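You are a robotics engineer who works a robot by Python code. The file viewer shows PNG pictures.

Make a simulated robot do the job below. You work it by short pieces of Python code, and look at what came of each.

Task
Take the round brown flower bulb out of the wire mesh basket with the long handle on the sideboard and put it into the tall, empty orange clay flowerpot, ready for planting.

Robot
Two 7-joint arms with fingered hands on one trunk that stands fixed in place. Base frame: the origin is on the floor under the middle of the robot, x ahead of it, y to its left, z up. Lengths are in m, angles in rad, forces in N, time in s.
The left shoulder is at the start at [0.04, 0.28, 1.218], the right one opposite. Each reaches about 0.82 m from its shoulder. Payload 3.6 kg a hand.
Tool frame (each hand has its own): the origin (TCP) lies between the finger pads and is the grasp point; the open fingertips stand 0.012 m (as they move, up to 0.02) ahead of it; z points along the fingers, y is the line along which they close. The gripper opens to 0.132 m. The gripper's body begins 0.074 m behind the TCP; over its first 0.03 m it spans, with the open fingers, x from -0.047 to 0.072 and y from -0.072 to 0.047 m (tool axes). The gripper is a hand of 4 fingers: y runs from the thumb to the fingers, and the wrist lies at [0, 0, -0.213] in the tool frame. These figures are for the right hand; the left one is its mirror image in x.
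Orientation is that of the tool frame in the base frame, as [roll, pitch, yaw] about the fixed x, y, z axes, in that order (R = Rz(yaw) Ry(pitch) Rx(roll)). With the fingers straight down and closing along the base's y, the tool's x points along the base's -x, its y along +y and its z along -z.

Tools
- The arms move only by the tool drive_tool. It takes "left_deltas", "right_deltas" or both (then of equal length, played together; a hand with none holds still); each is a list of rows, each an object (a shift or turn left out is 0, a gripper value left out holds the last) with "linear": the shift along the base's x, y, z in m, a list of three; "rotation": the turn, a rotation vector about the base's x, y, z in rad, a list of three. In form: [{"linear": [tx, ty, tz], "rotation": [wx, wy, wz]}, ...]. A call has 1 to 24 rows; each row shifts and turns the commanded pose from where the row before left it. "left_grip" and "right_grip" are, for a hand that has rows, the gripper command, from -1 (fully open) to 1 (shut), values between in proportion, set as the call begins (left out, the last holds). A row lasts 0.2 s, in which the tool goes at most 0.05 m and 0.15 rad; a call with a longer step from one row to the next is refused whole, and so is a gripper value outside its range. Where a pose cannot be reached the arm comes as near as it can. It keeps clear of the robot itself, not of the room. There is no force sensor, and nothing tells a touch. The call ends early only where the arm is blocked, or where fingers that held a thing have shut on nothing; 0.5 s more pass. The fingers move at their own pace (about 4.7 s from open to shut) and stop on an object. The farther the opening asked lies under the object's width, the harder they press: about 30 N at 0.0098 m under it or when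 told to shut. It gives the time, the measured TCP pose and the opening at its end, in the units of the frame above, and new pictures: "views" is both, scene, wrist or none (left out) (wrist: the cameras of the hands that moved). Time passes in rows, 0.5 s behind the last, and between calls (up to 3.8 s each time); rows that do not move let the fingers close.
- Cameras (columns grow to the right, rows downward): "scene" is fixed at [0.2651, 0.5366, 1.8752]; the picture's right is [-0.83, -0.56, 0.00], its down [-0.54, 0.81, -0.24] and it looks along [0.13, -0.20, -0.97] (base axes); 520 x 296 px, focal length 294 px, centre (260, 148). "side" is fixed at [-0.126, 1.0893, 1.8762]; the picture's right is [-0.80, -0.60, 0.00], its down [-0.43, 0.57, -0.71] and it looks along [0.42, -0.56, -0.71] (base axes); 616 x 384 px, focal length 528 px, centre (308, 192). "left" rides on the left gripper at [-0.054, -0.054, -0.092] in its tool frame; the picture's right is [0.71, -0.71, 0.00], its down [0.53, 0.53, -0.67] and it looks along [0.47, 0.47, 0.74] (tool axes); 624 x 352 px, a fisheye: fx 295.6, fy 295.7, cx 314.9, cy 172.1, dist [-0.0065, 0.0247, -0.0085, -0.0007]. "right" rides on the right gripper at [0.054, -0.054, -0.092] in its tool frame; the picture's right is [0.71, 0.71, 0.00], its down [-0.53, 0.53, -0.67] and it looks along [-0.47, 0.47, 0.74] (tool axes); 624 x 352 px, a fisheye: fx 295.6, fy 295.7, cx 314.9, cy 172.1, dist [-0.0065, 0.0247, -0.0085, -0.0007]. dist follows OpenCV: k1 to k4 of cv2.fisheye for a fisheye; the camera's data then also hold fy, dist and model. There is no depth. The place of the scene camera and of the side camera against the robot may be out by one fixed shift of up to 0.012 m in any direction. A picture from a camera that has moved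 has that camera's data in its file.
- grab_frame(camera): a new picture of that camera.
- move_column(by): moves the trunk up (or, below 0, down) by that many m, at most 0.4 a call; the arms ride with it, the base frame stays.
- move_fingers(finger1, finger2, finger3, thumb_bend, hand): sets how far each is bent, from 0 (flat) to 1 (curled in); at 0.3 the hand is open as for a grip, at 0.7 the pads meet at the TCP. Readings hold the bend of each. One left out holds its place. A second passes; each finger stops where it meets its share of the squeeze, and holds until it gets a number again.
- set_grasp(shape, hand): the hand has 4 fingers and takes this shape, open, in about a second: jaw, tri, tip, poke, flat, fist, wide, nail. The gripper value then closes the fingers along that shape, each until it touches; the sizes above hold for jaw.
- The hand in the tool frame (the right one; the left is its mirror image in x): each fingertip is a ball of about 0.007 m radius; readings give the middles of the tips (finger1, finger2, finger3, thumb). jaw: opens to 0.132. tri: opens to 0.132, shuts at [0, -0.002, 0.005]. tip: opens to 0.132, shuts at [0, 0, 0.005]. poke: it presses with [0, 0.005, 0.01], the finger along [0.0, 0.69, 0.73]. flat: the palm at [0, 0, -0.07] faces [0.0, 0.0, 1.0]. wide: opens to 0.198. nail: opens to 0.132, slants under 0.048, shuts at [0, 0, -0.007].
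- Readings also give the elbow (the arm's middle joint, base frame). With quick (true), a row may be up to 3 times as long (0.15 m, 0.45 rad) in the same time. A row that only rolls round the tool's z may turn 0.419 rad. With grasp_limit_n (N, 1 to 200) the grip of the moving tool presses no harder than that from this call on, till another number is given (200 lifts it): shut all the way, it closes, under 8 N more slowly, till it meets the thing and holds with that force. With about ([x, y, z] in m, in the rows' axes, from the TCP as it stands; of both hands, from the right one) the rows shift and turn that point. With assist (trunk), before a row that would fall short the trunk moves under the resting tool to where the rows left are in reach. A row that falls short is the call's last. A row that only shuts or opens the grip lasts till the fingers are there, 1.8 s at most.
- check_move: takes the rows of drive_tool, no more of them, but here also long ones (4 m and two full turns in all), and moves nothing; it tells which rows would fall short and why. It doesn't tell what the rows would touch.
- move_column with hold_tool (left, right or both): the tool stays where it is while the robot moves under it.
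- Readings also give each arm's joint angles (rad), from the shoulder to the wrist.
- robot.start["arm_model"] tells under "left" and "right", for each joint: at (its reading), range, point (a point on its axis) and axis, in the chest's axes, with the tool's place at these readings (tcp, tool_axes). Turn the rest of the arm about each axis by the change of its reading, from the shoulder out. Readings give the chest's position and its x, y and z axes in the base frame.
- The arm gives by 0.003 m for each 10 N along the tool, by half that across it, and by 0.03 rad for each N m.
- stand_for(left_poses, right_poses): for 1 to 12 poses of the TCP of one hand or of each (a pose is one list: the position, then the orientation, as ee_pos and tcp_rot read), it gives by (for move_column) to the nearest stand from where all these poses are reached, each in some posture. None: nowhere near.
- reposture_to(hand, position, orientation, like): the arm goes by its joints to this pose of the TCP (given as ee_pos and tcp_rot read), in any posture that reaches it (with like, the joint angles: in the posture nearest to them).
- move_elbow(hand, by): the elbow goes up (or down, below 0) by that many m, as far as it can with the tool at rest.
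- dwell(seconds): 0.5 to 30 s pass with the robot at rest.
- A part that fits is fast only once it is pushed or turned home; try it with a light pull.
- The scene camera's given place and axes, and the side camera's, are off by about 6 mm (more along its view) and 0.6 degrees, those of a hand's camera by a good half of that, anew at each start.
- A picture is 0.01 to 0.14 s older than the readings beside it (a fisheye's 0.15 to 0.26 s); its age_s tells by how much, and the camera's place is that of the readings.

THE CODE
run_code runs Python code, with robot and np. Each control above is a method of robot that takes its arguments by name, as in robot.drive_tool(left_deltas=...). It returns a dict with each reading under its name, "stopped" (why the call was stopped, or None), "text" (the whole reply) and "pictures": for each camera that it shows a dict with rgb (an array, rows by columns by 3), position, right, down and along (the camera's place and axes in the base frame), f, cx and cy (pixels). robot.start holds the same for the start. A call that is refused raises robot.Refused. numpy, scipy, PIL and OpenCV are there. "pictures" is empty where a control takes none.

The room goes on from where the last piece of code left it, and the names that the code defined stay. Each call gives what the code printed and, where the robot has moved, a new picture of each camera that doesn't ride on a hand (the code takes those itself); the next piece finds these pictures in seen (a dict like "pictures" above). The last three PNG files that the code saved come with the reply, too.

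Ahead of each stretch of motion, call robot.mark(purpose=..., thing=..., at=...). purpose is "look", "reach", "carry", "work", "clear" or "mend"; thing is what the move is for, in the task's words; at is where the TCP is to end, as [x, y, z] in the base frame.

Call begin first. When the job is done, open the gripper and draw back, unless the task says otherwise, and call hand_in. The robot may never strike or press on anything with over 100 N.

Request:
begin()

```text
The code runs in /workdir/runs/start0.
time: 0.0
left_ee_pos: [0.3094, 0.3325, 1.1532]
left_tcp_rot: [3.141, 0.0, -3.14]
left_finger_gap: 0.1317
left_shape: jaw
left_bend: [0.3, 0.3, 0.3, 0.3]
left_fingertips: [[-0.0729, -0.0002, 0.0052], [0.0003, 0.0731, 0.0048], [0.0735, 0.0004, 0.0046], [-0.0002, -0.0723, 0.005]]
left_joint angles: [1.051, 1.463, -0.436, 2.251, -1.154, 1.923, -0.44]
left_elbow: [0.1727, 0.5605, 1.2564]
right_ee_pos: [0.4173, 0.0389, 1.1774]
right_tcp_rot: [3.141, -0.001, 3.14]
right_finger_gap: 0.1322
right_shape: jaw
right_bend: [0.3, 0.3, 0.3, 0.3]
right_fingertips: [[0.0714, 0.0001, 0.0051], [0.0005, 0.0719, 0.0054], [-0.072, 0.001, 0.0045], [0.0, -0.073, 0.0051]]
right_joint angles: [1.782, 0.291, -0.977, 1.299, 1.681, -1.894, -0.157]
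right_elbow: [0.3419, -0.2258, 1.2959]
trunk travel left (down, up): [-0.484, 0.191]
chest position: [0.0042, 0.0001, 1.2073]
chest axes: [[0.9999, -0.0003, -0.0137], [0.0003, 1.0, -0.0001], [0.0137, 0.0001, 0.9999]]
at 0 s; pictures: scene, side
```

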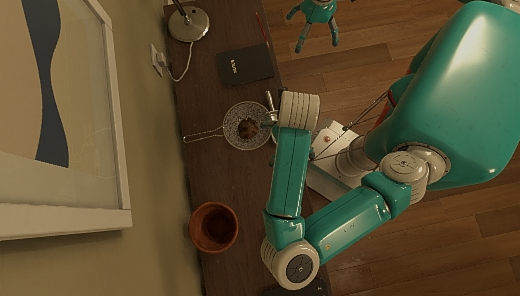

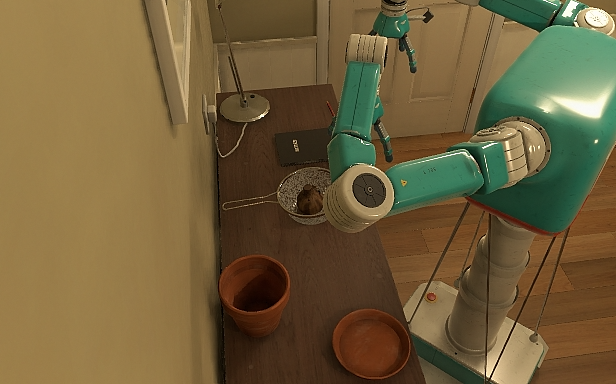

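```python
from PIL import Image
import cv2
print(robot.start.keys())
P={}
for c in ['scene','side','left','right']:
    r=robot.grab_frame(camera=c)
    p=r['pictures'][c]; P[c]=p
    print(c,{k:v for k,v in p.items() if k!='rgb'})
def save(p,name,s=2,box=None):
    im=Image.fromarray(p['rgb'])
    if box: im=im.crop(box)
    im.resize((im.width*s,im.height*s),Image.LANCZOS).save(name)
save(P['scene'],'scene.png',3)
save(P['side'],'side.png',3)
save(P['left'],'left.png',2)
print(robot.start['arm_model'])
```

```text
dict_keys(['stopped', 'text', 'time', 'left_ee_pos', 'left_tcp_rot', 'left_finger_gap', 'left_shape', 'left_bend', 'left_fingertips', 'left_joint angles', 'left_elbow', 'right_ee_pos', 'right_tcp_rot', 'right_finger_gap', 'right_shape', 'right_bend', 'right_fingertips', 'right_joint angles', 'right_elbow', 'trunk travel left (down, up)', 'chest position', 'chest axes', 'pictures', 'arm_model'])
scene {'position': array([0.2651, 0.5366, 1.8752]), 'right': array([-0.8317, -0.5553,  0.    ]), 'down': array([-0.5397,  0.8083, -0.2353]), 'along': array([ 0.1306, -0.1957, -0.9719]), 'f': 294.3, 'cx': 260.0, 'cy': 148.0, 'age_s': 0.095}
side {'position': array([-0.126 ,  1.0893,  1.8762]), 'right': array([-0.8, -0.6,  0. ]), 'down': array([-0.4253,  0.5671, -0.7053]), 'along': array([ 0.4232, -0.5642, -0.7089]), 'f': 527.5, 'cx': 308.0, 'cy': 192.0, 'age_s': 0.052}
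left {'position': array([0.3632, 0.2779, 1.2456]), 'right': array([-0.7077, -0.7065,  0.0011]), 'down': array([-0.5239,  0.5257,  0.6703]), 'along': array([-0.4741,  0.4738, -0.7421]), 'f': 295.6, 'cx': 314.9, 'cy': 172.1, 'fy': 295.7, 'dist': array([-0.0065,  0.0247, -0.0085, -0.0007]), 'model': 'fisheye', 'age_s': 0.241}
right {'position': array([ 0.3624, -0.015 ,  1.2693]), 'right': array([-0.7064,  0.7078, -0.001 ]), 'down': array([0.5261, 0.5262, 0.6681]), 'along': array([ 0.4734,  0.4715, -0.7441]), 'f': 295.6, 'cx': 314.9, 'cy': 172.1, 'fy': 295.7, 'dist': array([-0.0065,  0.0247, -0.0085, -0.0007]), 'model': 'fisheye', 'age_s': 0.215}
{'left': {'at': [1.05016, 1.46328, -0.43581, 2.25217, -1.15314, 1.92248, -0.43947], 'range': [[-1.15192, 2.96706], [-0.40143, 2.56563], [-2.56563, 2.56563], [0.03491, 2.51327], [-2.86234, 2.86234], [-2.00713, 2.00713], [-3.00197, 3.00197]], 'point': [[0.019, 0.2145, 0.0015], [0.0364, 0.2796, 0.0112], [0.0686, 0.3671, 0.019], [0.1666, 0.5616, 0.0523], [0.2252, 0.4983, 0.096], [0.3025, 0.332, 0.1645], [0.3032, 0.3319, 0.1095]], 'axis': [[0.0002, -0.9553, -0.2956], [0.4967, -0.2564, 0.8292], [-0.3438, -0.9354, -0.0833], [0.5127, -0.1126, -0.8511], [-0.3945, 0.8496, -0.3501], [0.9049, 0.4253, 0.0124], [-0.0137, 0.0001, 0.9999]], 'slides': [False, False, False, False, False, False, False], 'tcp': [0.3054, 0.3319, -0.0484], 'tool_axes': [[-0.9999, 0.0002, -0.0137], [0.0002, 1.0, -0.0001], [0.0137, -0.0001, -0.9999]]}, 'right': {'at': [1.78198, 0.29217, -0.97756, 1.29783, 1.68058, -1.89351, -0.15725], 'range': [[-1.15192, 2.96706], [-0.40143, 2.56563], [-2.56563, 2.56563], [0.03491, 2.51327], [-2.86234, 2.86234], [-2.00713, 2.00713], [-3.00197, 3.00197]], 'point': [[0.019, -0.2147, 0.0015], [0.0386, -0.2755, 0.0247], [0.1301, -0.269, 0.0433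], [0.34, -0.2261, 0.0948], [0.3818, -0.1453, 0.1276], [0.4101, 0.0381, 0.1901], [0.4108, 0.0381, 0.1352]], 'axis': [[-0.0002, -0.9554, 0.2955], [0.2104, -0.2889, -0.934], [0.9776, 0.0694, 0.1988], [-0.1704, -0.2943, 0.9404], [0.1445, 0.9366, 0.3192], [0.9875, -0.1569, 0.0134], [0.0136, 0.0001, -0.9999]], 'slides': [False, False, False, False, False, False, False], 'tcp': [0.4129, 0.0382, -0.0227], 'tool_axes': [[-0.9999, 0.0002, -0.0136], [0.0002, 1.0, 0.0001], [0.0136, 0.0001, -0.9999]]}}
at 0 s; pictures: scene.png, side.png, left.png
```

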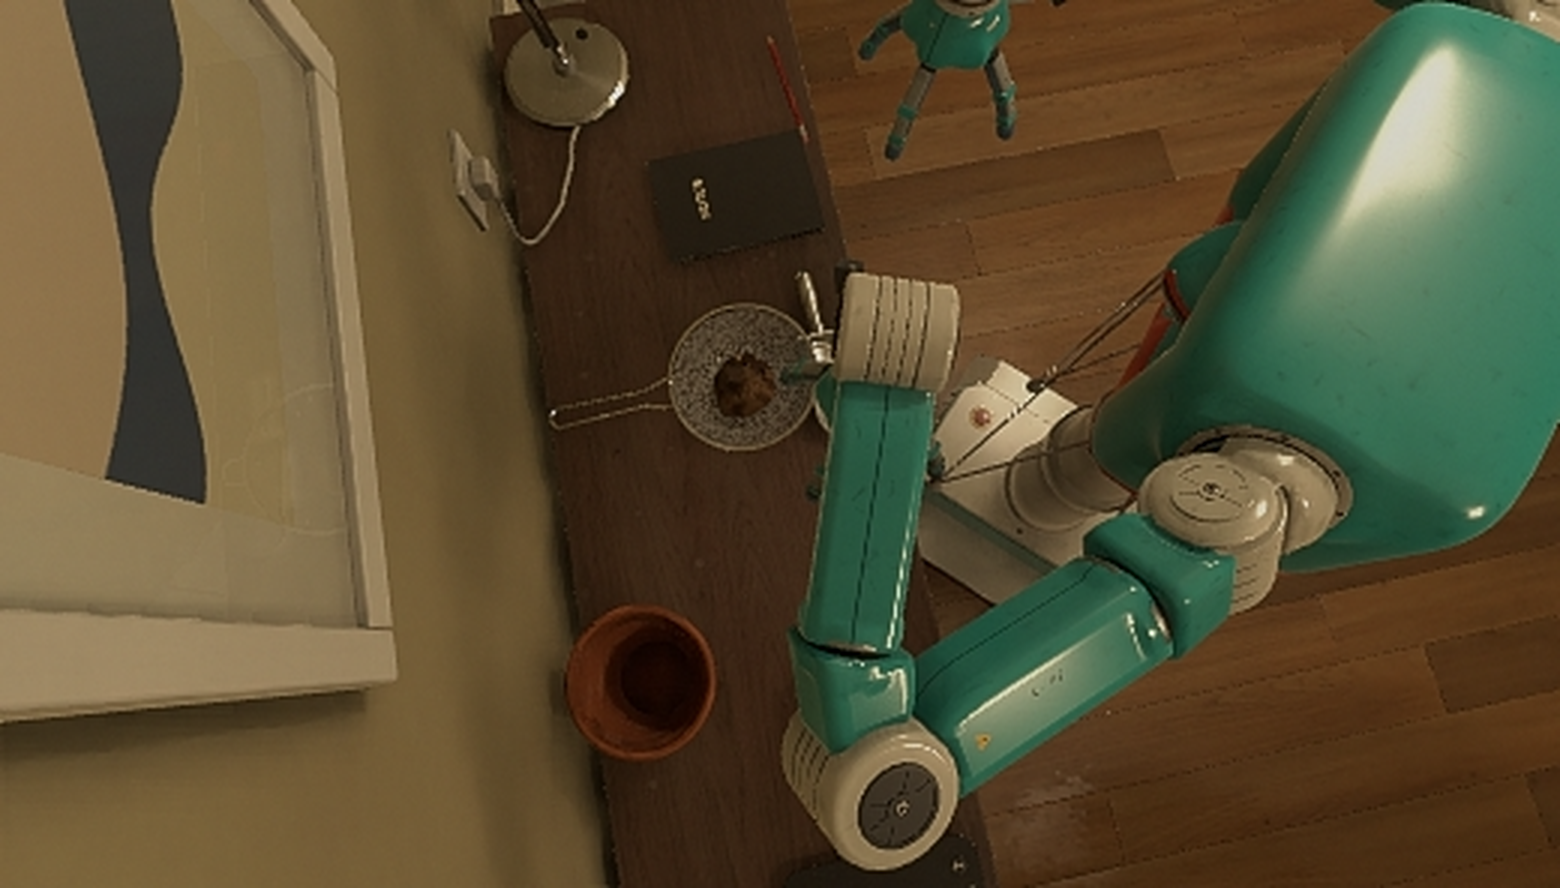

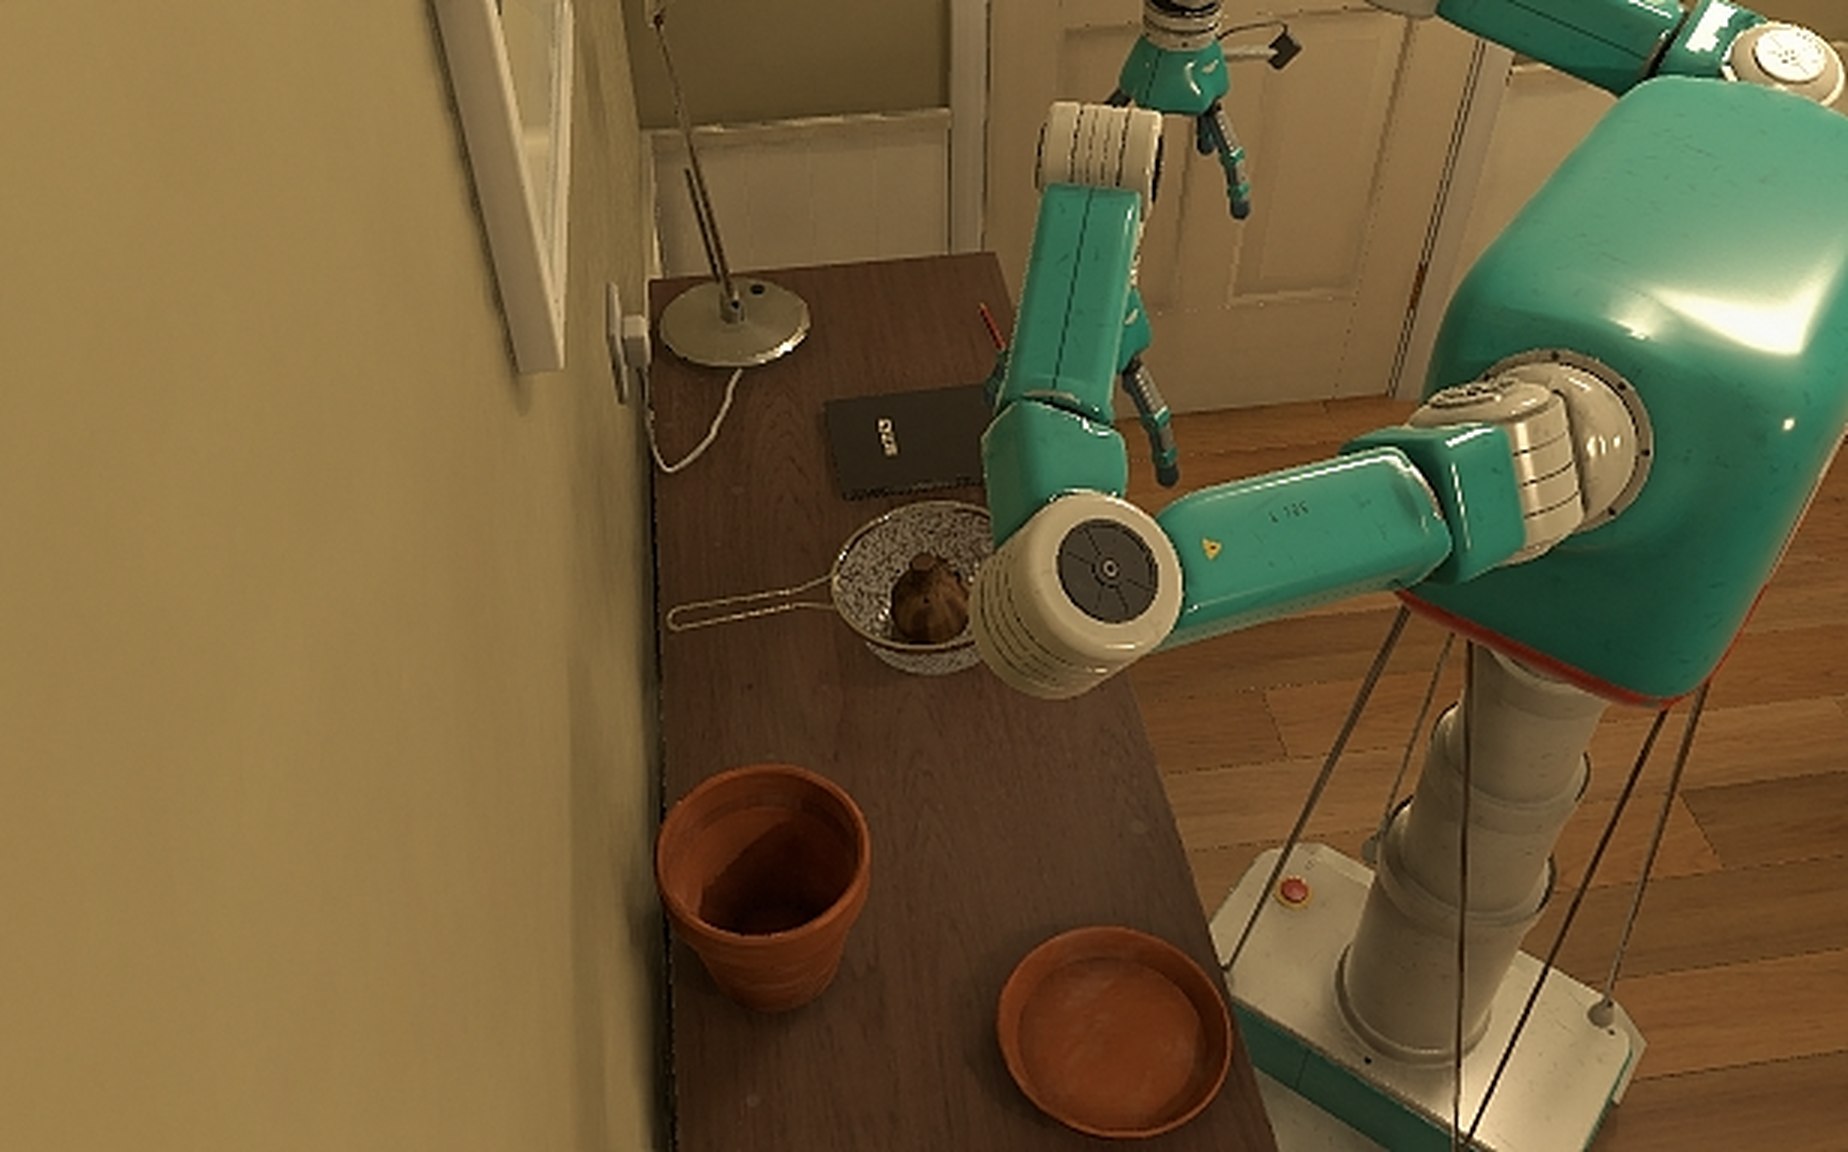

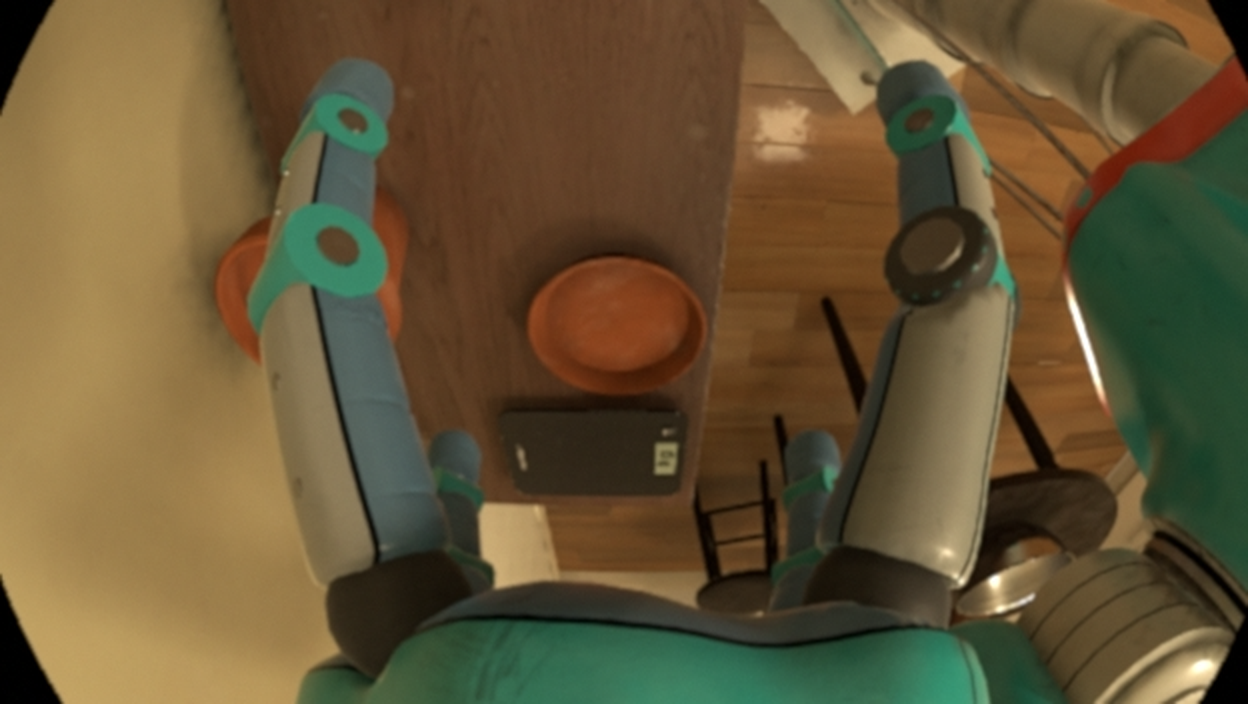

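```python
save(P['right'],'right.png',2)
save(P['scene'],'a.png',10,(175,85,295,165))
save(P['side'],'b.png',10,(215,155,345,235))
```

```text
at 0 s; pictures: right.png, a.png, b.png
```

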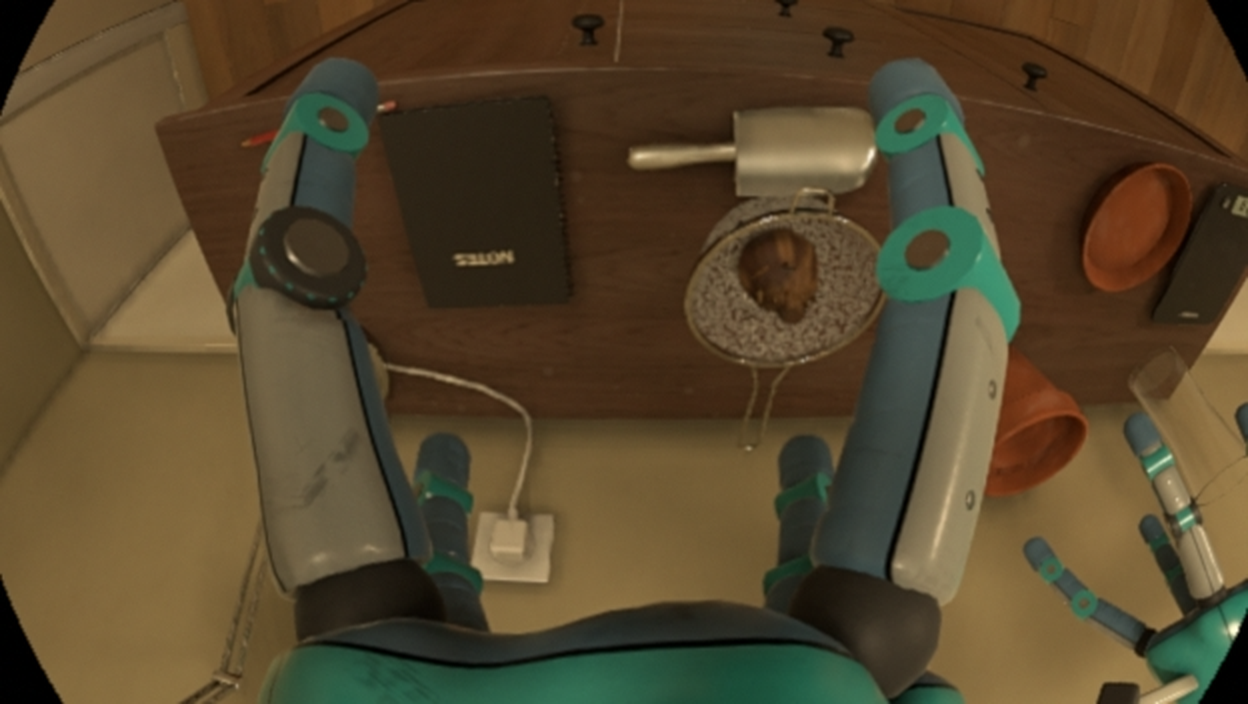

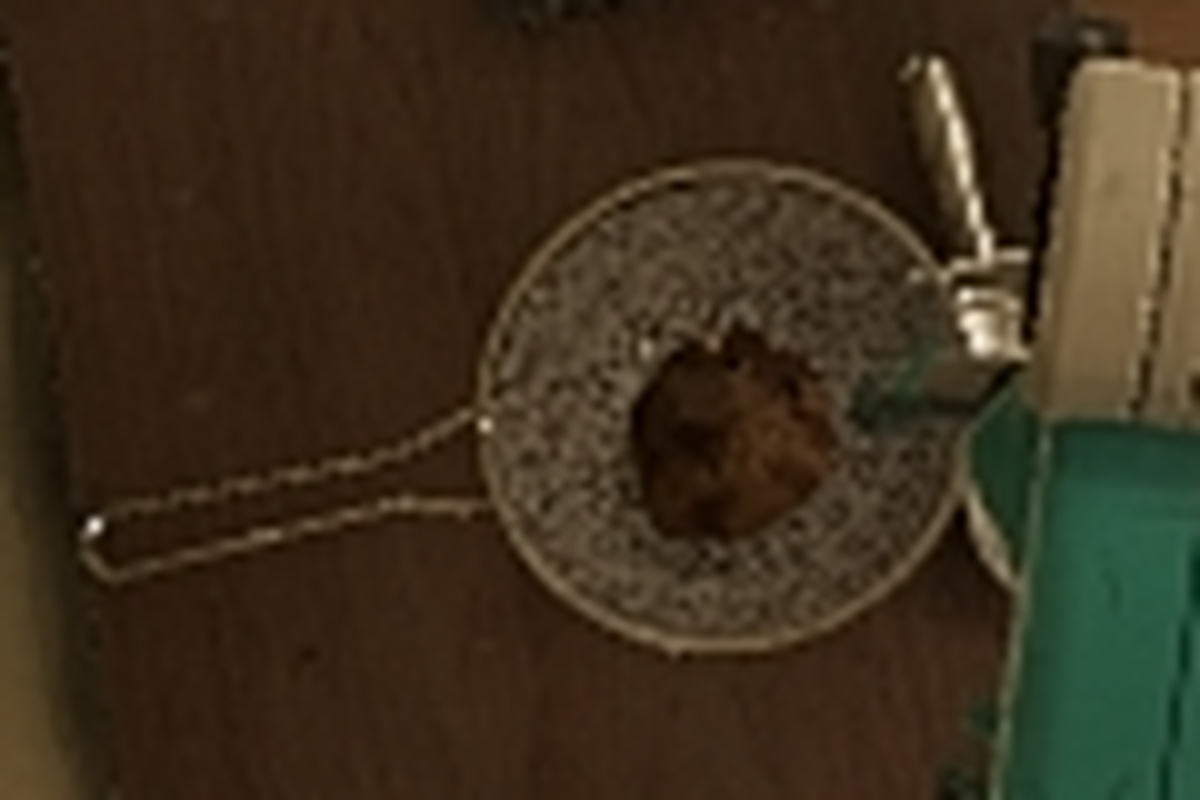

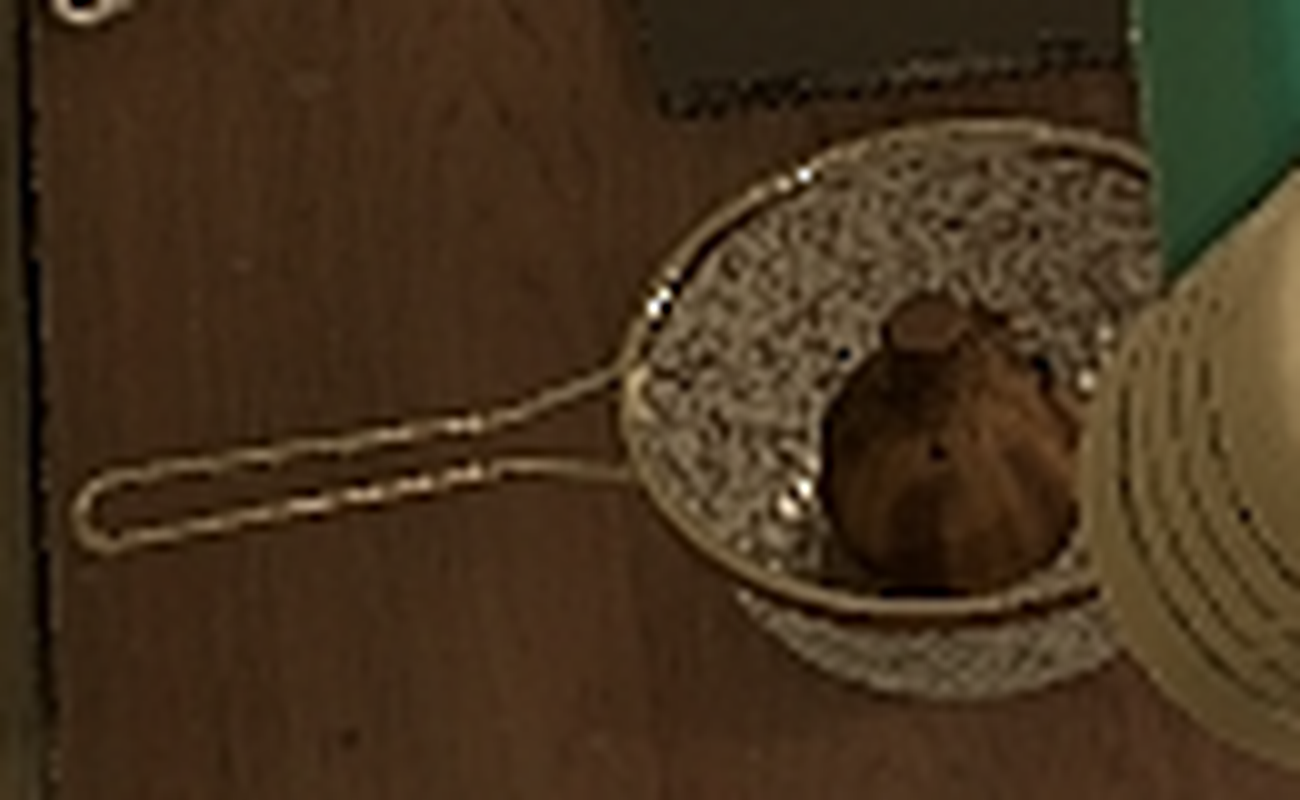

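```python
from scipy.optimize import least_squares
from scipy.spatial.transform import Rotation as Rot
def ray(p,u,v):
    if p.get('model')=='fisheye':
        K=np.array([[p['f'],0,p['cx']],[0,p['fy'],p['cy']],[0,0,1]])
        x,y=cv2.fisheye.undistortPoints(np.array([[[u,v]]],float),K,np.array(p['dist'],float))[0,0]
    else:
        x,y=(u-p['cx'])/p['f'],(v-p['cy'])/p['f']
    d=x*p['right']+y*p['down']+p['along']
    return np.array(p['position']),d/np.linalg.norm(d)
def proj(p,X):
    X=np.atleast_2d(X)-p['position']
    c=np.stack([X@p['right'],X@p['down'],X@p['along']],1)
    if p.get('model')=='fisheye':
        r=np.hypot(c[:,0],c[:,1]);th=np.arctan2(r,c[:,2]);k=p['dist']
        td=th*(1+k[0]*th**2+k[1]*th**4+k[2]*th**6+k[3]*th**8)
        return np.stack([p['cx']+p['f']*td*c[:,0]/r,p['cy']+p['fy']*td*c[:,1]/r],1)
    return np.stack([p['cx']+p['f']*c[:,0]/c[:,2],p['cy']+p['f']*c[:,1]/c[:,2]],1)
def tri(rays):
    A=np.zeros((3,3));b=np.zeros(3)
    for o,d in rays:
        M=np.eye(3)-np.outer(d,d);A+=M;b+=M@o
    X=np.linalg.solve(A,b)
    return X,[np.linalg.norm(np.cross(X-o,d)).round(4) for o,d in rays]
def onz(p,u,v,z):
    o,d=ray(p,u,v);return o+d*(z-o[2])/d[2]
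print('handle end',tri([ray(P['scene'],183.5,140),ray(P['side'],222.8,206.5),ray(P['right'],374.5,224.5)]))
print('bulb ctr',tri([ray(P['scene'],248.3,129),ray(P['side'],310.5,201.5),ray(P['right'],389,134)]))
print('lamp sw',tri([ray(P['scene'],581/3,34/3),ray(P['side'],758/3,289/3)]))
print('book corner',tri([ray(P['scene'],650/3,161/3),ray(P['side'],826/3,402/3),ray(P['right'],428/2,306/2)]))
save(P['right'],'a.png',8,(320,40,470,200))
save(P['right'],'b.png',6,(470,120,624,300))
save(P['side'],'c.png',10,(205,240,305,345))
```

```text
handle end (array([0.64100272, 0.45692446, 0.8553773 ]), [np.float64(0.006), np.float64(0.0079), np.float64(0.0021)])
bulb ctr (array([0.47581648, 0.28833071, 0.83504722]), [np.float64(0.0058), np.float64(0.0079), np.float64(0.0023)])
lamp sw (array([ 0.95932308, -0.01932108,  0.80744514]), [np.float64(0.0099), np.float64(0.0099)])
book corner (array([0.76429658, 0.09138521, 0.80744263]), [np.float64(0.0078), np.float64(0.0093), np.float64(0.0018)])
at 0 s; pictures: a.png, b.png, c.png
```

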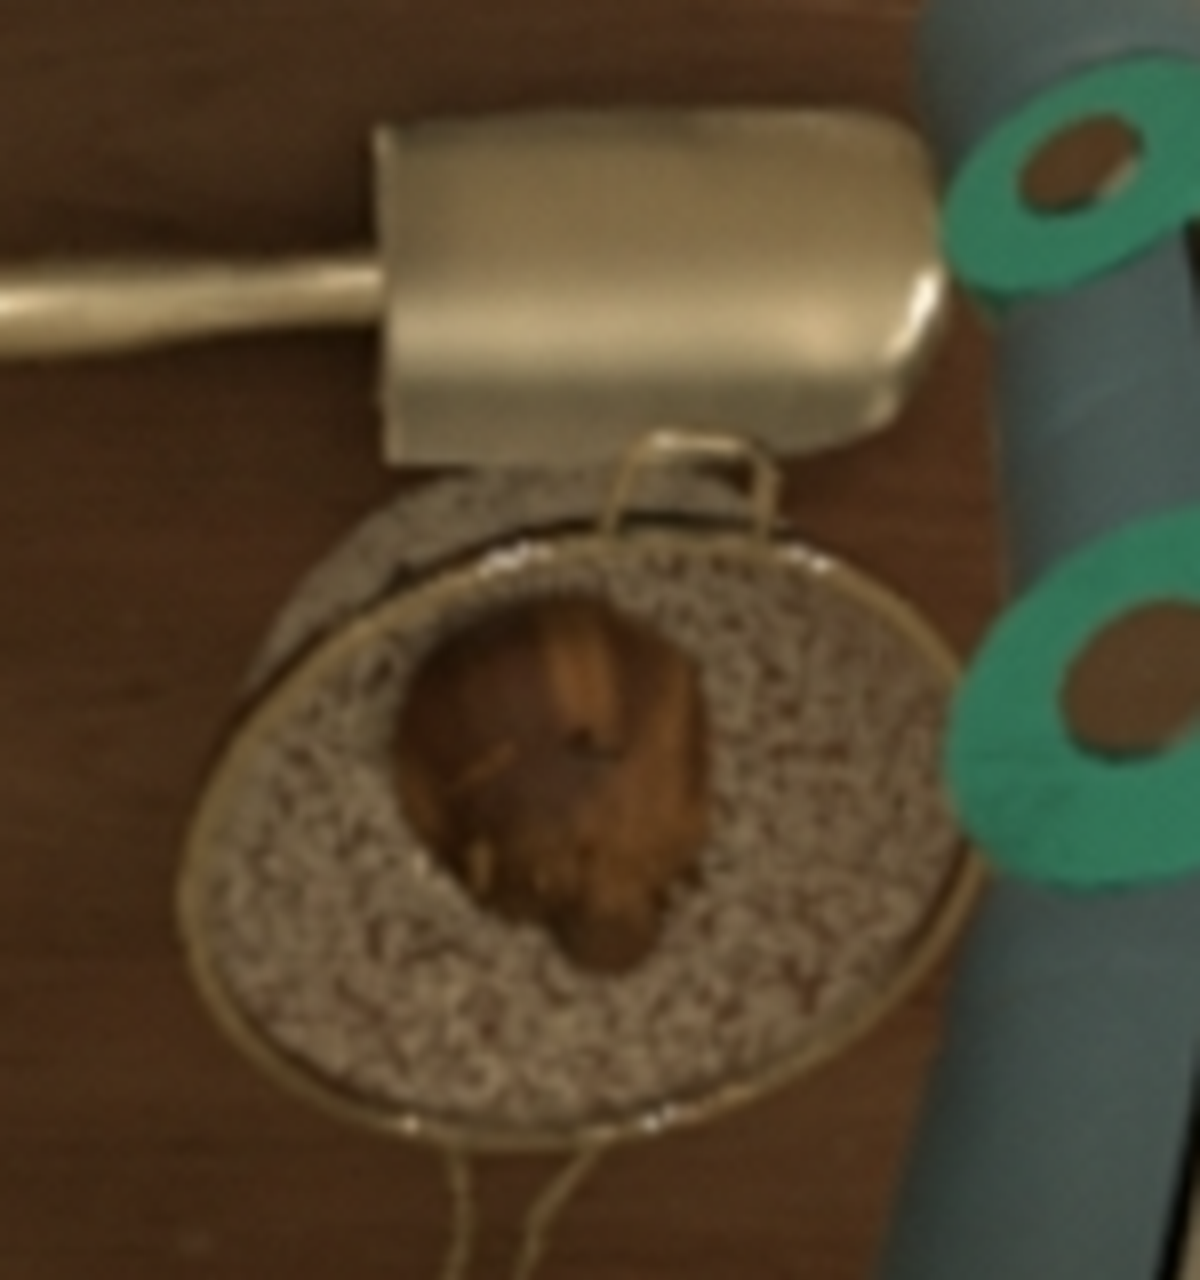

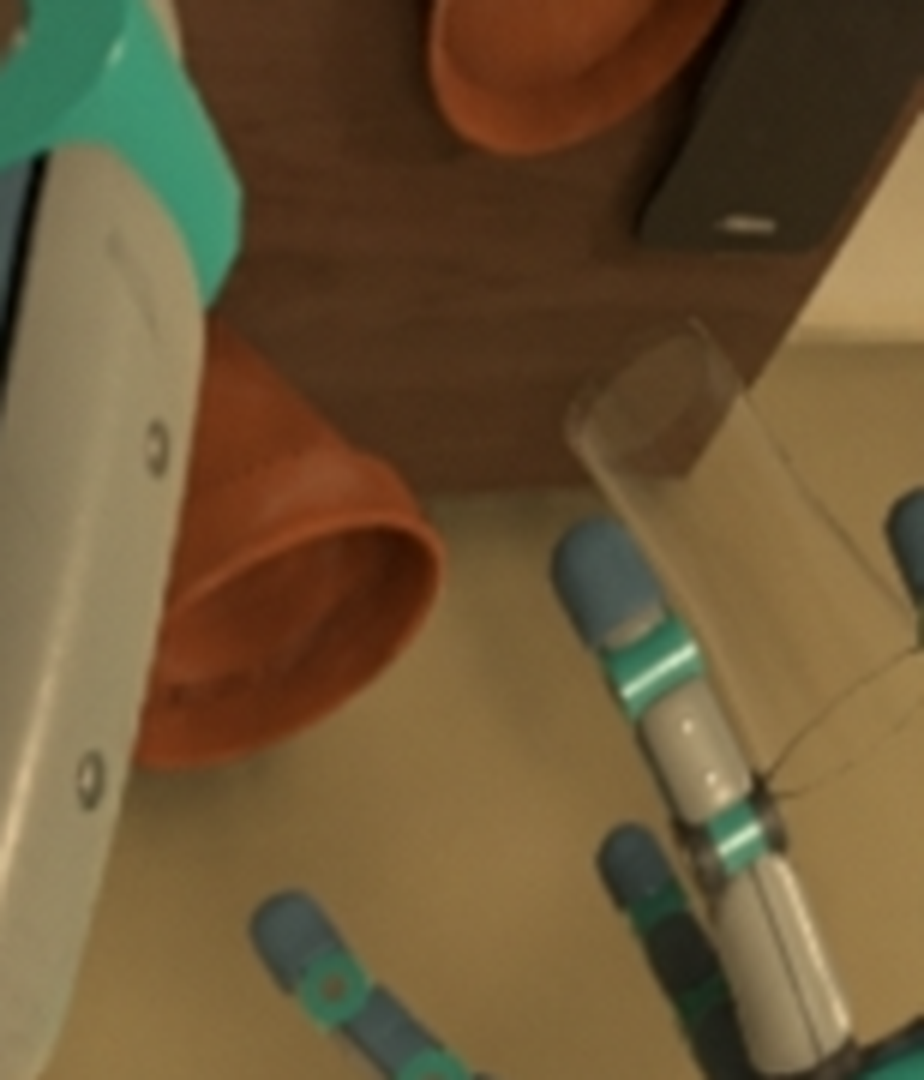

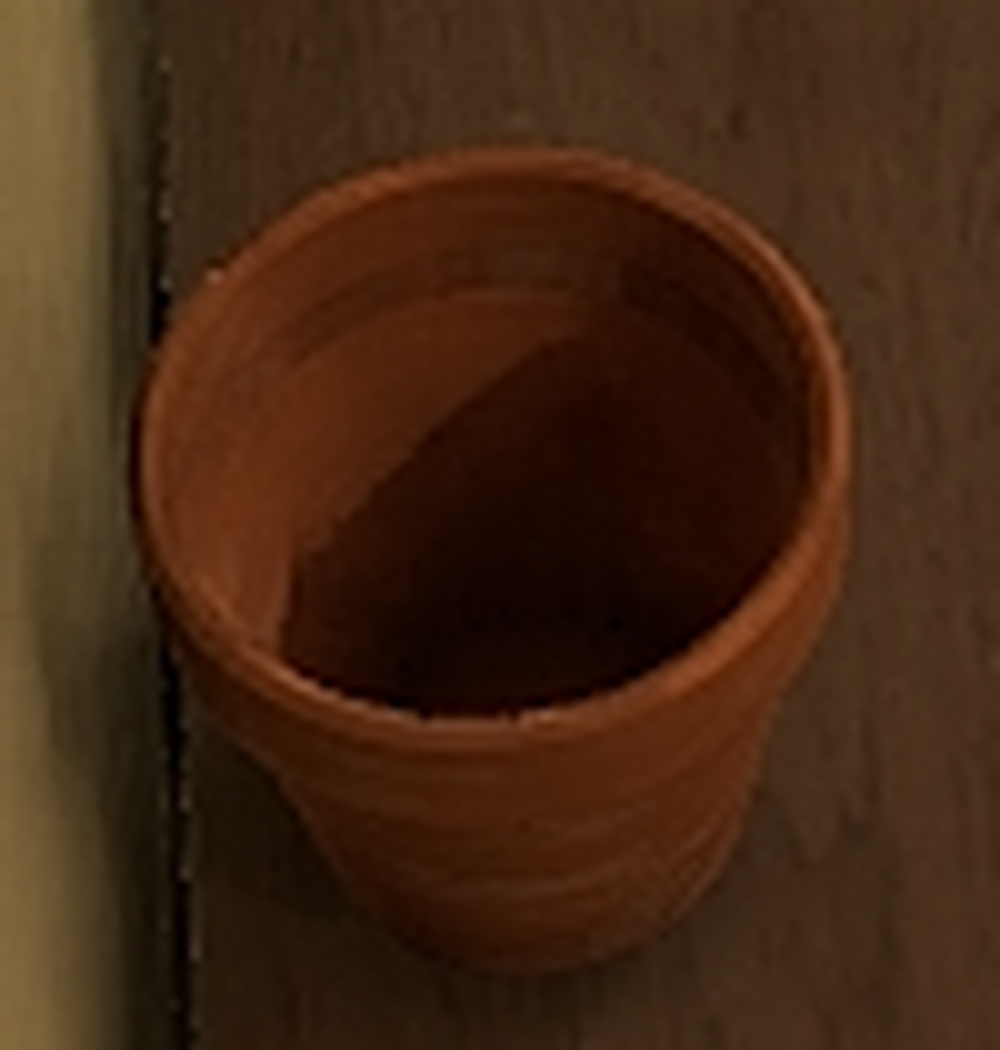

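```python
def saveg(p,name,s,box,g=0.6):
    q=dict(p);q['rgb']=(255*(p['rgb']/255.)**g).astype(np.uint8);save(q,name,s,box)
saveg(P['scene'],'a.png',14,(180,192,250,262))
saveg(P['left'],'b.png',5,(95,80,365,260),0.8)
saveg(P['side'],'c.png',10,(320,295,430,384),0.8)
```

```text
at 0 s; pictures: a.png, b.png, c.png
```

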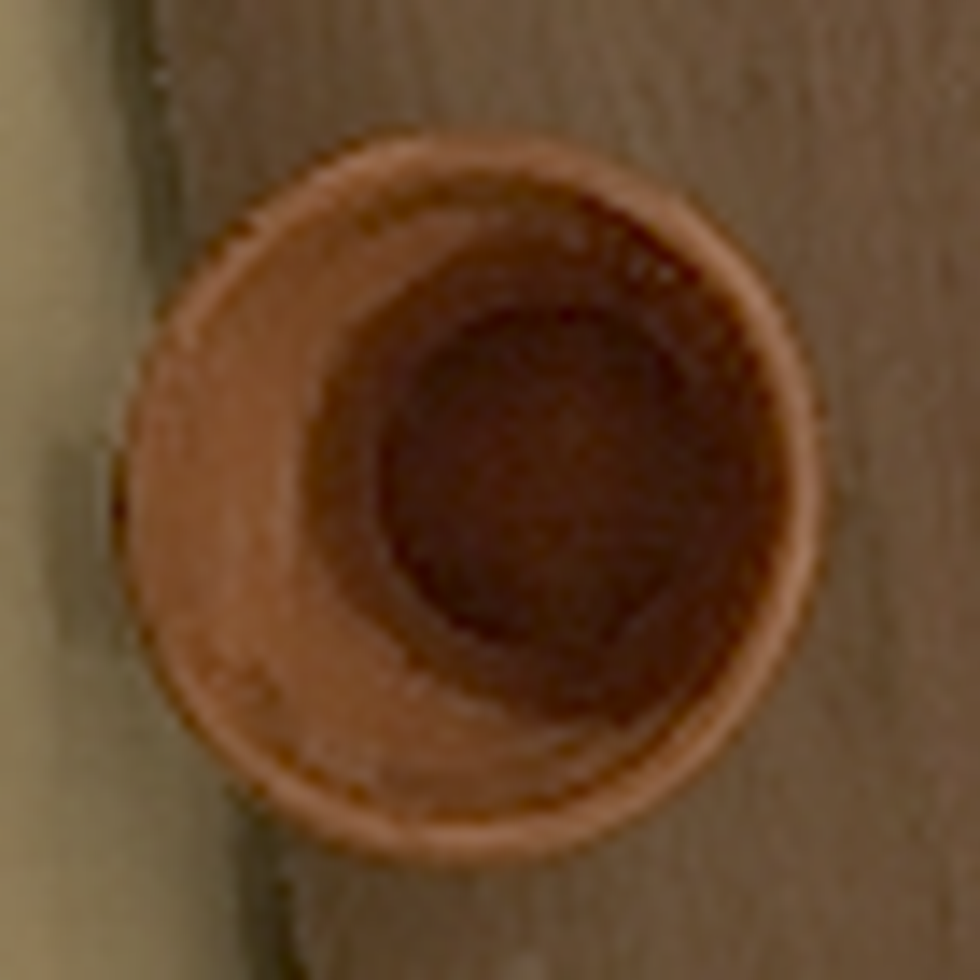

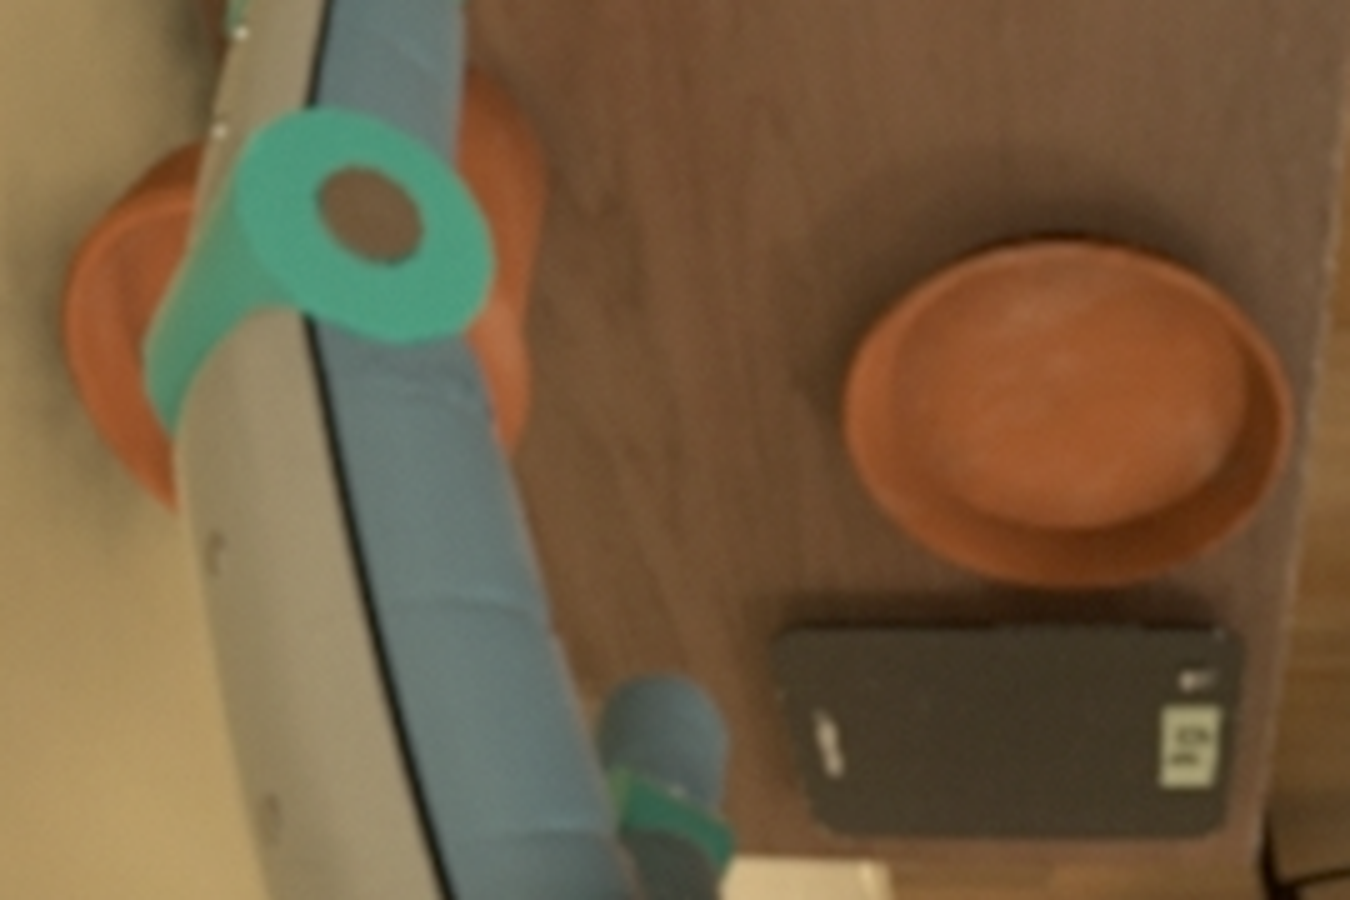

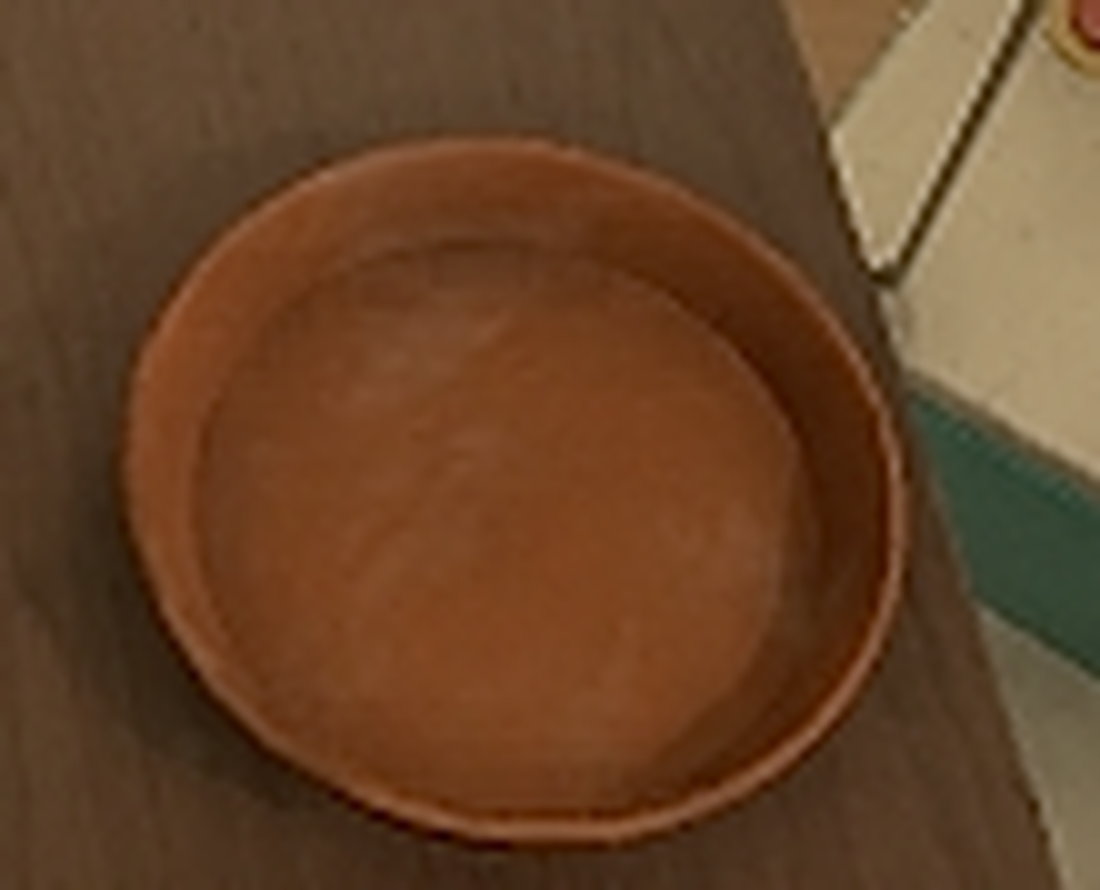

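```python
def cv(pts,box,s): return np.array(pts,float)/s+np.array(box,float)
circ={
'sieve':{'scene':cv([(485,420),(520,285),(620,195),(730,165),(850,195),(930,275),(950,490),(880,590),(720,648),(580,605),(505,510)],(175,85),10),
 'side':cv([(632,400),(660,300),(720,228),(800,177),(900,137),(1000,127),(1100,143),(680,510),(760,570),(850,600),(950,606),(1070,588)],(215,155),10),
 'right':cv([(187,900),(215,780),(300,670),(400,600),(510,558),(650,540),(810,560),(910,625),(960,890),(870,1010),(760,1080),(660,1118),(520,1138),(405,1125),(290,1075),(215,995)],(320,40),8)},
'pot':{'side':cv([(150,460),(185,330),(260,245),(385,180),(530,160),(670,195),(780,285),(833,420),(790,560),(680,675),(520,730),(380,718),(250,655),(175,560)],(205,240),10),
 'scene':cv([(140,500),(185,325),(280,215),(400,155),(560,165),(700,240),(780,360),(805,490),(770,640),(680,755),(570,822),(450,838),(290,790),(180,670)],(180,192),14),
 'right':cv([(200,592),(290,540),(370,520),(420,535),(435,580),(400,650),(320,715),(230,752),(160,762)],(470,120),6),
 'left':cv([(180,208),(125,220),(85,265),(72,330),(90,405),(130,465),(170,500)],(95,80),5)},
'saucer':{'side':cv([(135,450),(170,305),(300,185),(480,143),(660,180),(820,325),(897,510),(860,660),(740,780),(550,830),(370,795),(220,675)],(320,295),10),
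 'left':cv([(850,415),(885,325),(970,265),(1070,247),(1180,275),(1260,345),(1285,420),(1255,505),(1170,567),(1070,585),(960,558),(880,490)],(95,80),5),
 'right':cv([(1085,255),(1095,212),(1125,177),(1160,165),(1185,180),(1190,205),(1175,250),(1140,282),(1110,290),(1092,280)],(0,0),2)}}
pts={'hend':{'scene':(183.5,140),'side':(222.8,206.5),'right':(374.5,224.5)},
'bookc':{'scene':(650/3,161/3),'side':(826/3,402/3),'right':(428/2,306/2)},
'lsw':{'scene':(581/3,34/3),'side':(758/3,289/3)},
'pencil':{'scene':(769/3,36/3),'side':(980/3,303/3),'right':(241/2,145/2)},
'estop':{'scene':(981/3,416/3),'side':(1294/3,889/3)},
'tcorner':{'side':(995/3,252/3),'right':(157/2,122/2)},
'cord':{'scene':(530/3,243/3),'side':(670/3,470/3),'right':(527/2,415/2)}}
cams=['scene','side','left','right']
def adj(p,x):
    q=dict(p);R=Rot.from_rotvec(x[3:6]).as_matrix()
    q['position']=p['position']+x[:3]
    for k in('right','down','along'):q[k]=R@p[k]
    return q
x0=np.concatenate([np.zeros(27),[.476,.288,.86,.085],[.37,.6,.93,.08],[.13,.52,.82,.08]]+[tri([ray(P[c],*uv) for c,uv in d.items()])[0] for d in pts.values()])
def getQ(x):
    Q={}
    for i,c in enumerate(cams):
        d=x[6*i:6*i+6].copy()
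        if i<2:d[:3]+=x[24:27]
        Q[c]=adj(P[c],d)
    return Q
def res(x):
    Q=getQ(x);r=[]
    for i in range(4):
        s=1 if i<2 else .55
        r+=list(x[6*i:6*i+3]/(.004*s))+list(x[6*i+3:6*i+6]/(.007*s))
    r+=list(x[24:27]/.005)
    for j,(n,d) in enumerate(circ.items()):
        cx,cy,cz,R=x[27+4*j:31+4*j]
        for c,uv in d.items():
            for u,v in uv:
                X=onz(Q[c],u,v,cz);dist=np.linalg.norm(X-Q[c]['position'])
                r.append((np.hypot(X[0]-cx,X[1]-cy)-R)/dist*Q[c]['f']/0.8)
    for j,(n,d) in enumerate(pts.items()):
        X=x[39+3*j:42+3*j]
        for c,uv in d.items(): r+=list((proj(Q[c],X)[0]-uv)/(2.5 if n=='cord' else 0.8))
    return np.array(r)
s=least_squares(res,x0,loss='soft_l1');x=s.x
np.set_printoptions(precision=4,suppress=True)
print(s.cost,x[:24].reshape(4,6),x[24:27]);print(x[27:39].reshape(3,4));print(dict(zip(pts,x[39:].reshape(-1,3))))
Q=getQ(x)
print('bulb',tri([ray(Q['scene'],248.3,129),ray(Q['side'],310.7,201.8),ray(Q['right'],389,134)]))
print('neck',tri([ray(Q['side'],215+92.8,155+32.2),ray(Q['right'],320+608/8,40+935/8)]))
print('scale logo',tri([ray(Q['left'],95+828/5,80+745/5),ray(Q['right'],470+748/6,120+224/6)]))
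```

```text
51.95523650684348 [[-0.0004  0.0019 -0.0011  0.0027  0.0044 -0.001 ]
 [ 0.0001 -0.0012  0.001   0.0058 -0.0021  0.0071]
 [ 0.0031  0.0004  0.0008  0.0021 -0.0066 -0.0016]
 [-0.0028 -0.0006 -0.0007 -0.0015 -0.0001  0.0016]] [-0.0003  0.0009 -0.0002]
[[0.4773 0.2952 0.8688 0.0864]
 [0.3664 0.6403 0.9365 0.073 ]
 [0.1185 0.5476 0.8228 0.0831]]
{'hend': array([0.6429, 0.4639, 0.8488]), 'bookc': array([0.7712, 0.0946, 0.7959]), 'lsw': array([ 0.9621, -0.0109,  0.8014]), 'pencil': array([ 0.7537, -0.1671,  0.7821]), 'estop': array([ 0.183 , -0.0557,  0.2135]), 'tcorner': array([ 0.812 , -0.2803,  0.7665]), 'cord': array([0.8308, 0.2777, 0.7949])}
bulb (array([0.4767, 0.294 , 0.8273]), [np.float64(0.0014), np.float64(0.0012), np.float64(0.0007)])
neck (array([0.4809, 0.2994, 0.8864]), [np.float64(0.0011), np.float64(0.0011)])
scale logo (array([0.0564, 0.7804, 0.8159]), [np.float64(0.0007), np.float64(0.0007)])
at 0 s; pictures: none, as the robot has not moved
```

```python
def T(**k): return tri([ray(Q[c],*uv) for c,uv in k.items()])
print('frame corner front',T(scene=(335/3,60/3),side=(575/3,0/3)))
print('socket',T(scene=(483/3,178/3),side=(637/3,338/3),right=(508/2,540/2)))
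print('back corner',T(scene=(492/3,17/3),side=(650/3,281/3)))
for z in(.77,.78,.79):
    print(z)
    for n,c,uv in[('back','scene',(527/3,280/3)),('back','scene',(605/3,800/3)),('back','side',(662/3,700/3)),('back','side',(676/3,1100/3)),('back','right',(600/2,417/2)),('back','right',(1150/2,401/2)),('back','left',(240/2,70/2)),
      ('front','scene',(820/3,140/3)),('front','scene',(960/3,720/3)),('front','side',(1170/3,810/3)),('front','side',(1275/3,1140/3)),('front','right',(620/2,67/2)),('front','right',(1100/2,127/2)),('front','left',(738/2,100/2)),('front','left',(700/2,460/2))]:
        X=onz(Q[c],*uv,z);print('  ',n,c,X,round(X[0]+X[1],4))
print('vase base',onz(Q['right'],470+640/6,120+400/6,.785))
saveg(P['scene'],'a.png',5,(0,0,260,296))
saveg(P['side'],'b.png',5,(100,0,300,200))
```

```text
frame corner front (array([0.7164, 0.3873, 1.3709]), [np.float64(0.0025), np.float64(0.0025)])
socket (array([0.8389, 0.2843, 0.963 ]), [np.float64(0.0028), np.float64(0.0015), np.float64(0.0031)])
back corner (array([1.1082, 0.0224, 0.7698]), [np.float64(0.0004), np.float64(0.0004)])
0.77
   back scene [0.8157 0.3204 0.77  ] 1.1361
   back scene [0.3403 0.791  0.77  ] 1.1313
   back side [0.6357 0.4929 0.77  ] 1.1286
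   back side [0.357  0.7675 0.77  ] 1.1244
   back right [0.7916 0.3615 0.77  ] 1.1531
   back right [0.1256 1.0354 0.77  ] 1.1611
   back left [0.5533 0.5969 0.77  ] 1.1502
   front scene [ 0.6032 -0.0746  0.77  ] 0.5286
   front scene [0.04   0.4832 0.77  ] 0.5232
   front side [0.2017 0.3196 0.77  ] 0.5213
   front side [-0.0116  0.527   0.77  ] 0.5154
   front right [0.4606 0.0723 0.77  ] 0.5329
   front right [0.1044 0.4326 0.77  ] 0.537
   front left [0.1954 0.3261 0.77  ] 0.5215
   front left [-0.1471  0.6643  0.77  ] 0.5172
0.78
   back scene [0.8107 0.3224 0.78  ] 1.1331
   back scene [0.3396 0.7888 0.78  ] 1.1284
   back side [0.6288 0.4983 0.78  ] 1.1271
   back side [0.3526 0.7704 0.78  ] 1.123
   back right [0.783 0.354 0.78 ] 1.1369
   back right [0.1303 1.0144 0.78  ] 1.1447
   back left [0.5494 0.5902 0.78  ] 1.1396
   front scene [ 0.6002 -0.0691  0.78  ] 0.5311
   front scene [0.042  0.4837 0.78  ] 0.5257
   front side [0.1987 0.3266 0.78  ] 0.5253
   front side [-0.0127  0.5321  0.78  ] 0.5195
   front right [0.4586 0.0706 0.78  ] 0.5291
   front right [0.1095 0.4236 0.78  ] 0.5332
   front left [0.199  0.3251 0.78  ] 0.5241
   front left [-0.1363  0.6562  0.78  ] 0.5198
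0.79
   back scene [0.8057 0.3244 0.79  ] 1.1301
   back scene [0.3389 0.7865 0.79  ] 1.1254
   back side [0.6219 0.5037 0.79  ] 1.1256
   back side [0.3482 0.7733 0.79  ] 1.1215
   back right [0.7743 0.3464 0.79  ] 1.1207
   back right [0.135  0.9933 0.79  ] 1.1283
   back left [0.5455 0.5835 0.79  ] 1.1289
   front scene [ 0.5971 -0.0635  0.79  ] 0.5336
   front scene [0.044  0.4842 0.79  ] 0.5283
   front side [0.1957 0.3335 0.79  ] 0.5293
   front side [-0.0137  0.5372  0.79  ] 0.5235
   front right [0.4565 0.0688 0.79  ] 0.5253
   front right [0.1147 0.4146 0.79  ] 0.5293
   front left [0.2026 0.3241 0.79  ] 0.5266
   front left [-0.1255  0.6481  0.79  ] 0.5225
vase base [0.1187 0.9233 0.785 ]
at 0 s; pictures: a.png, b.png
```

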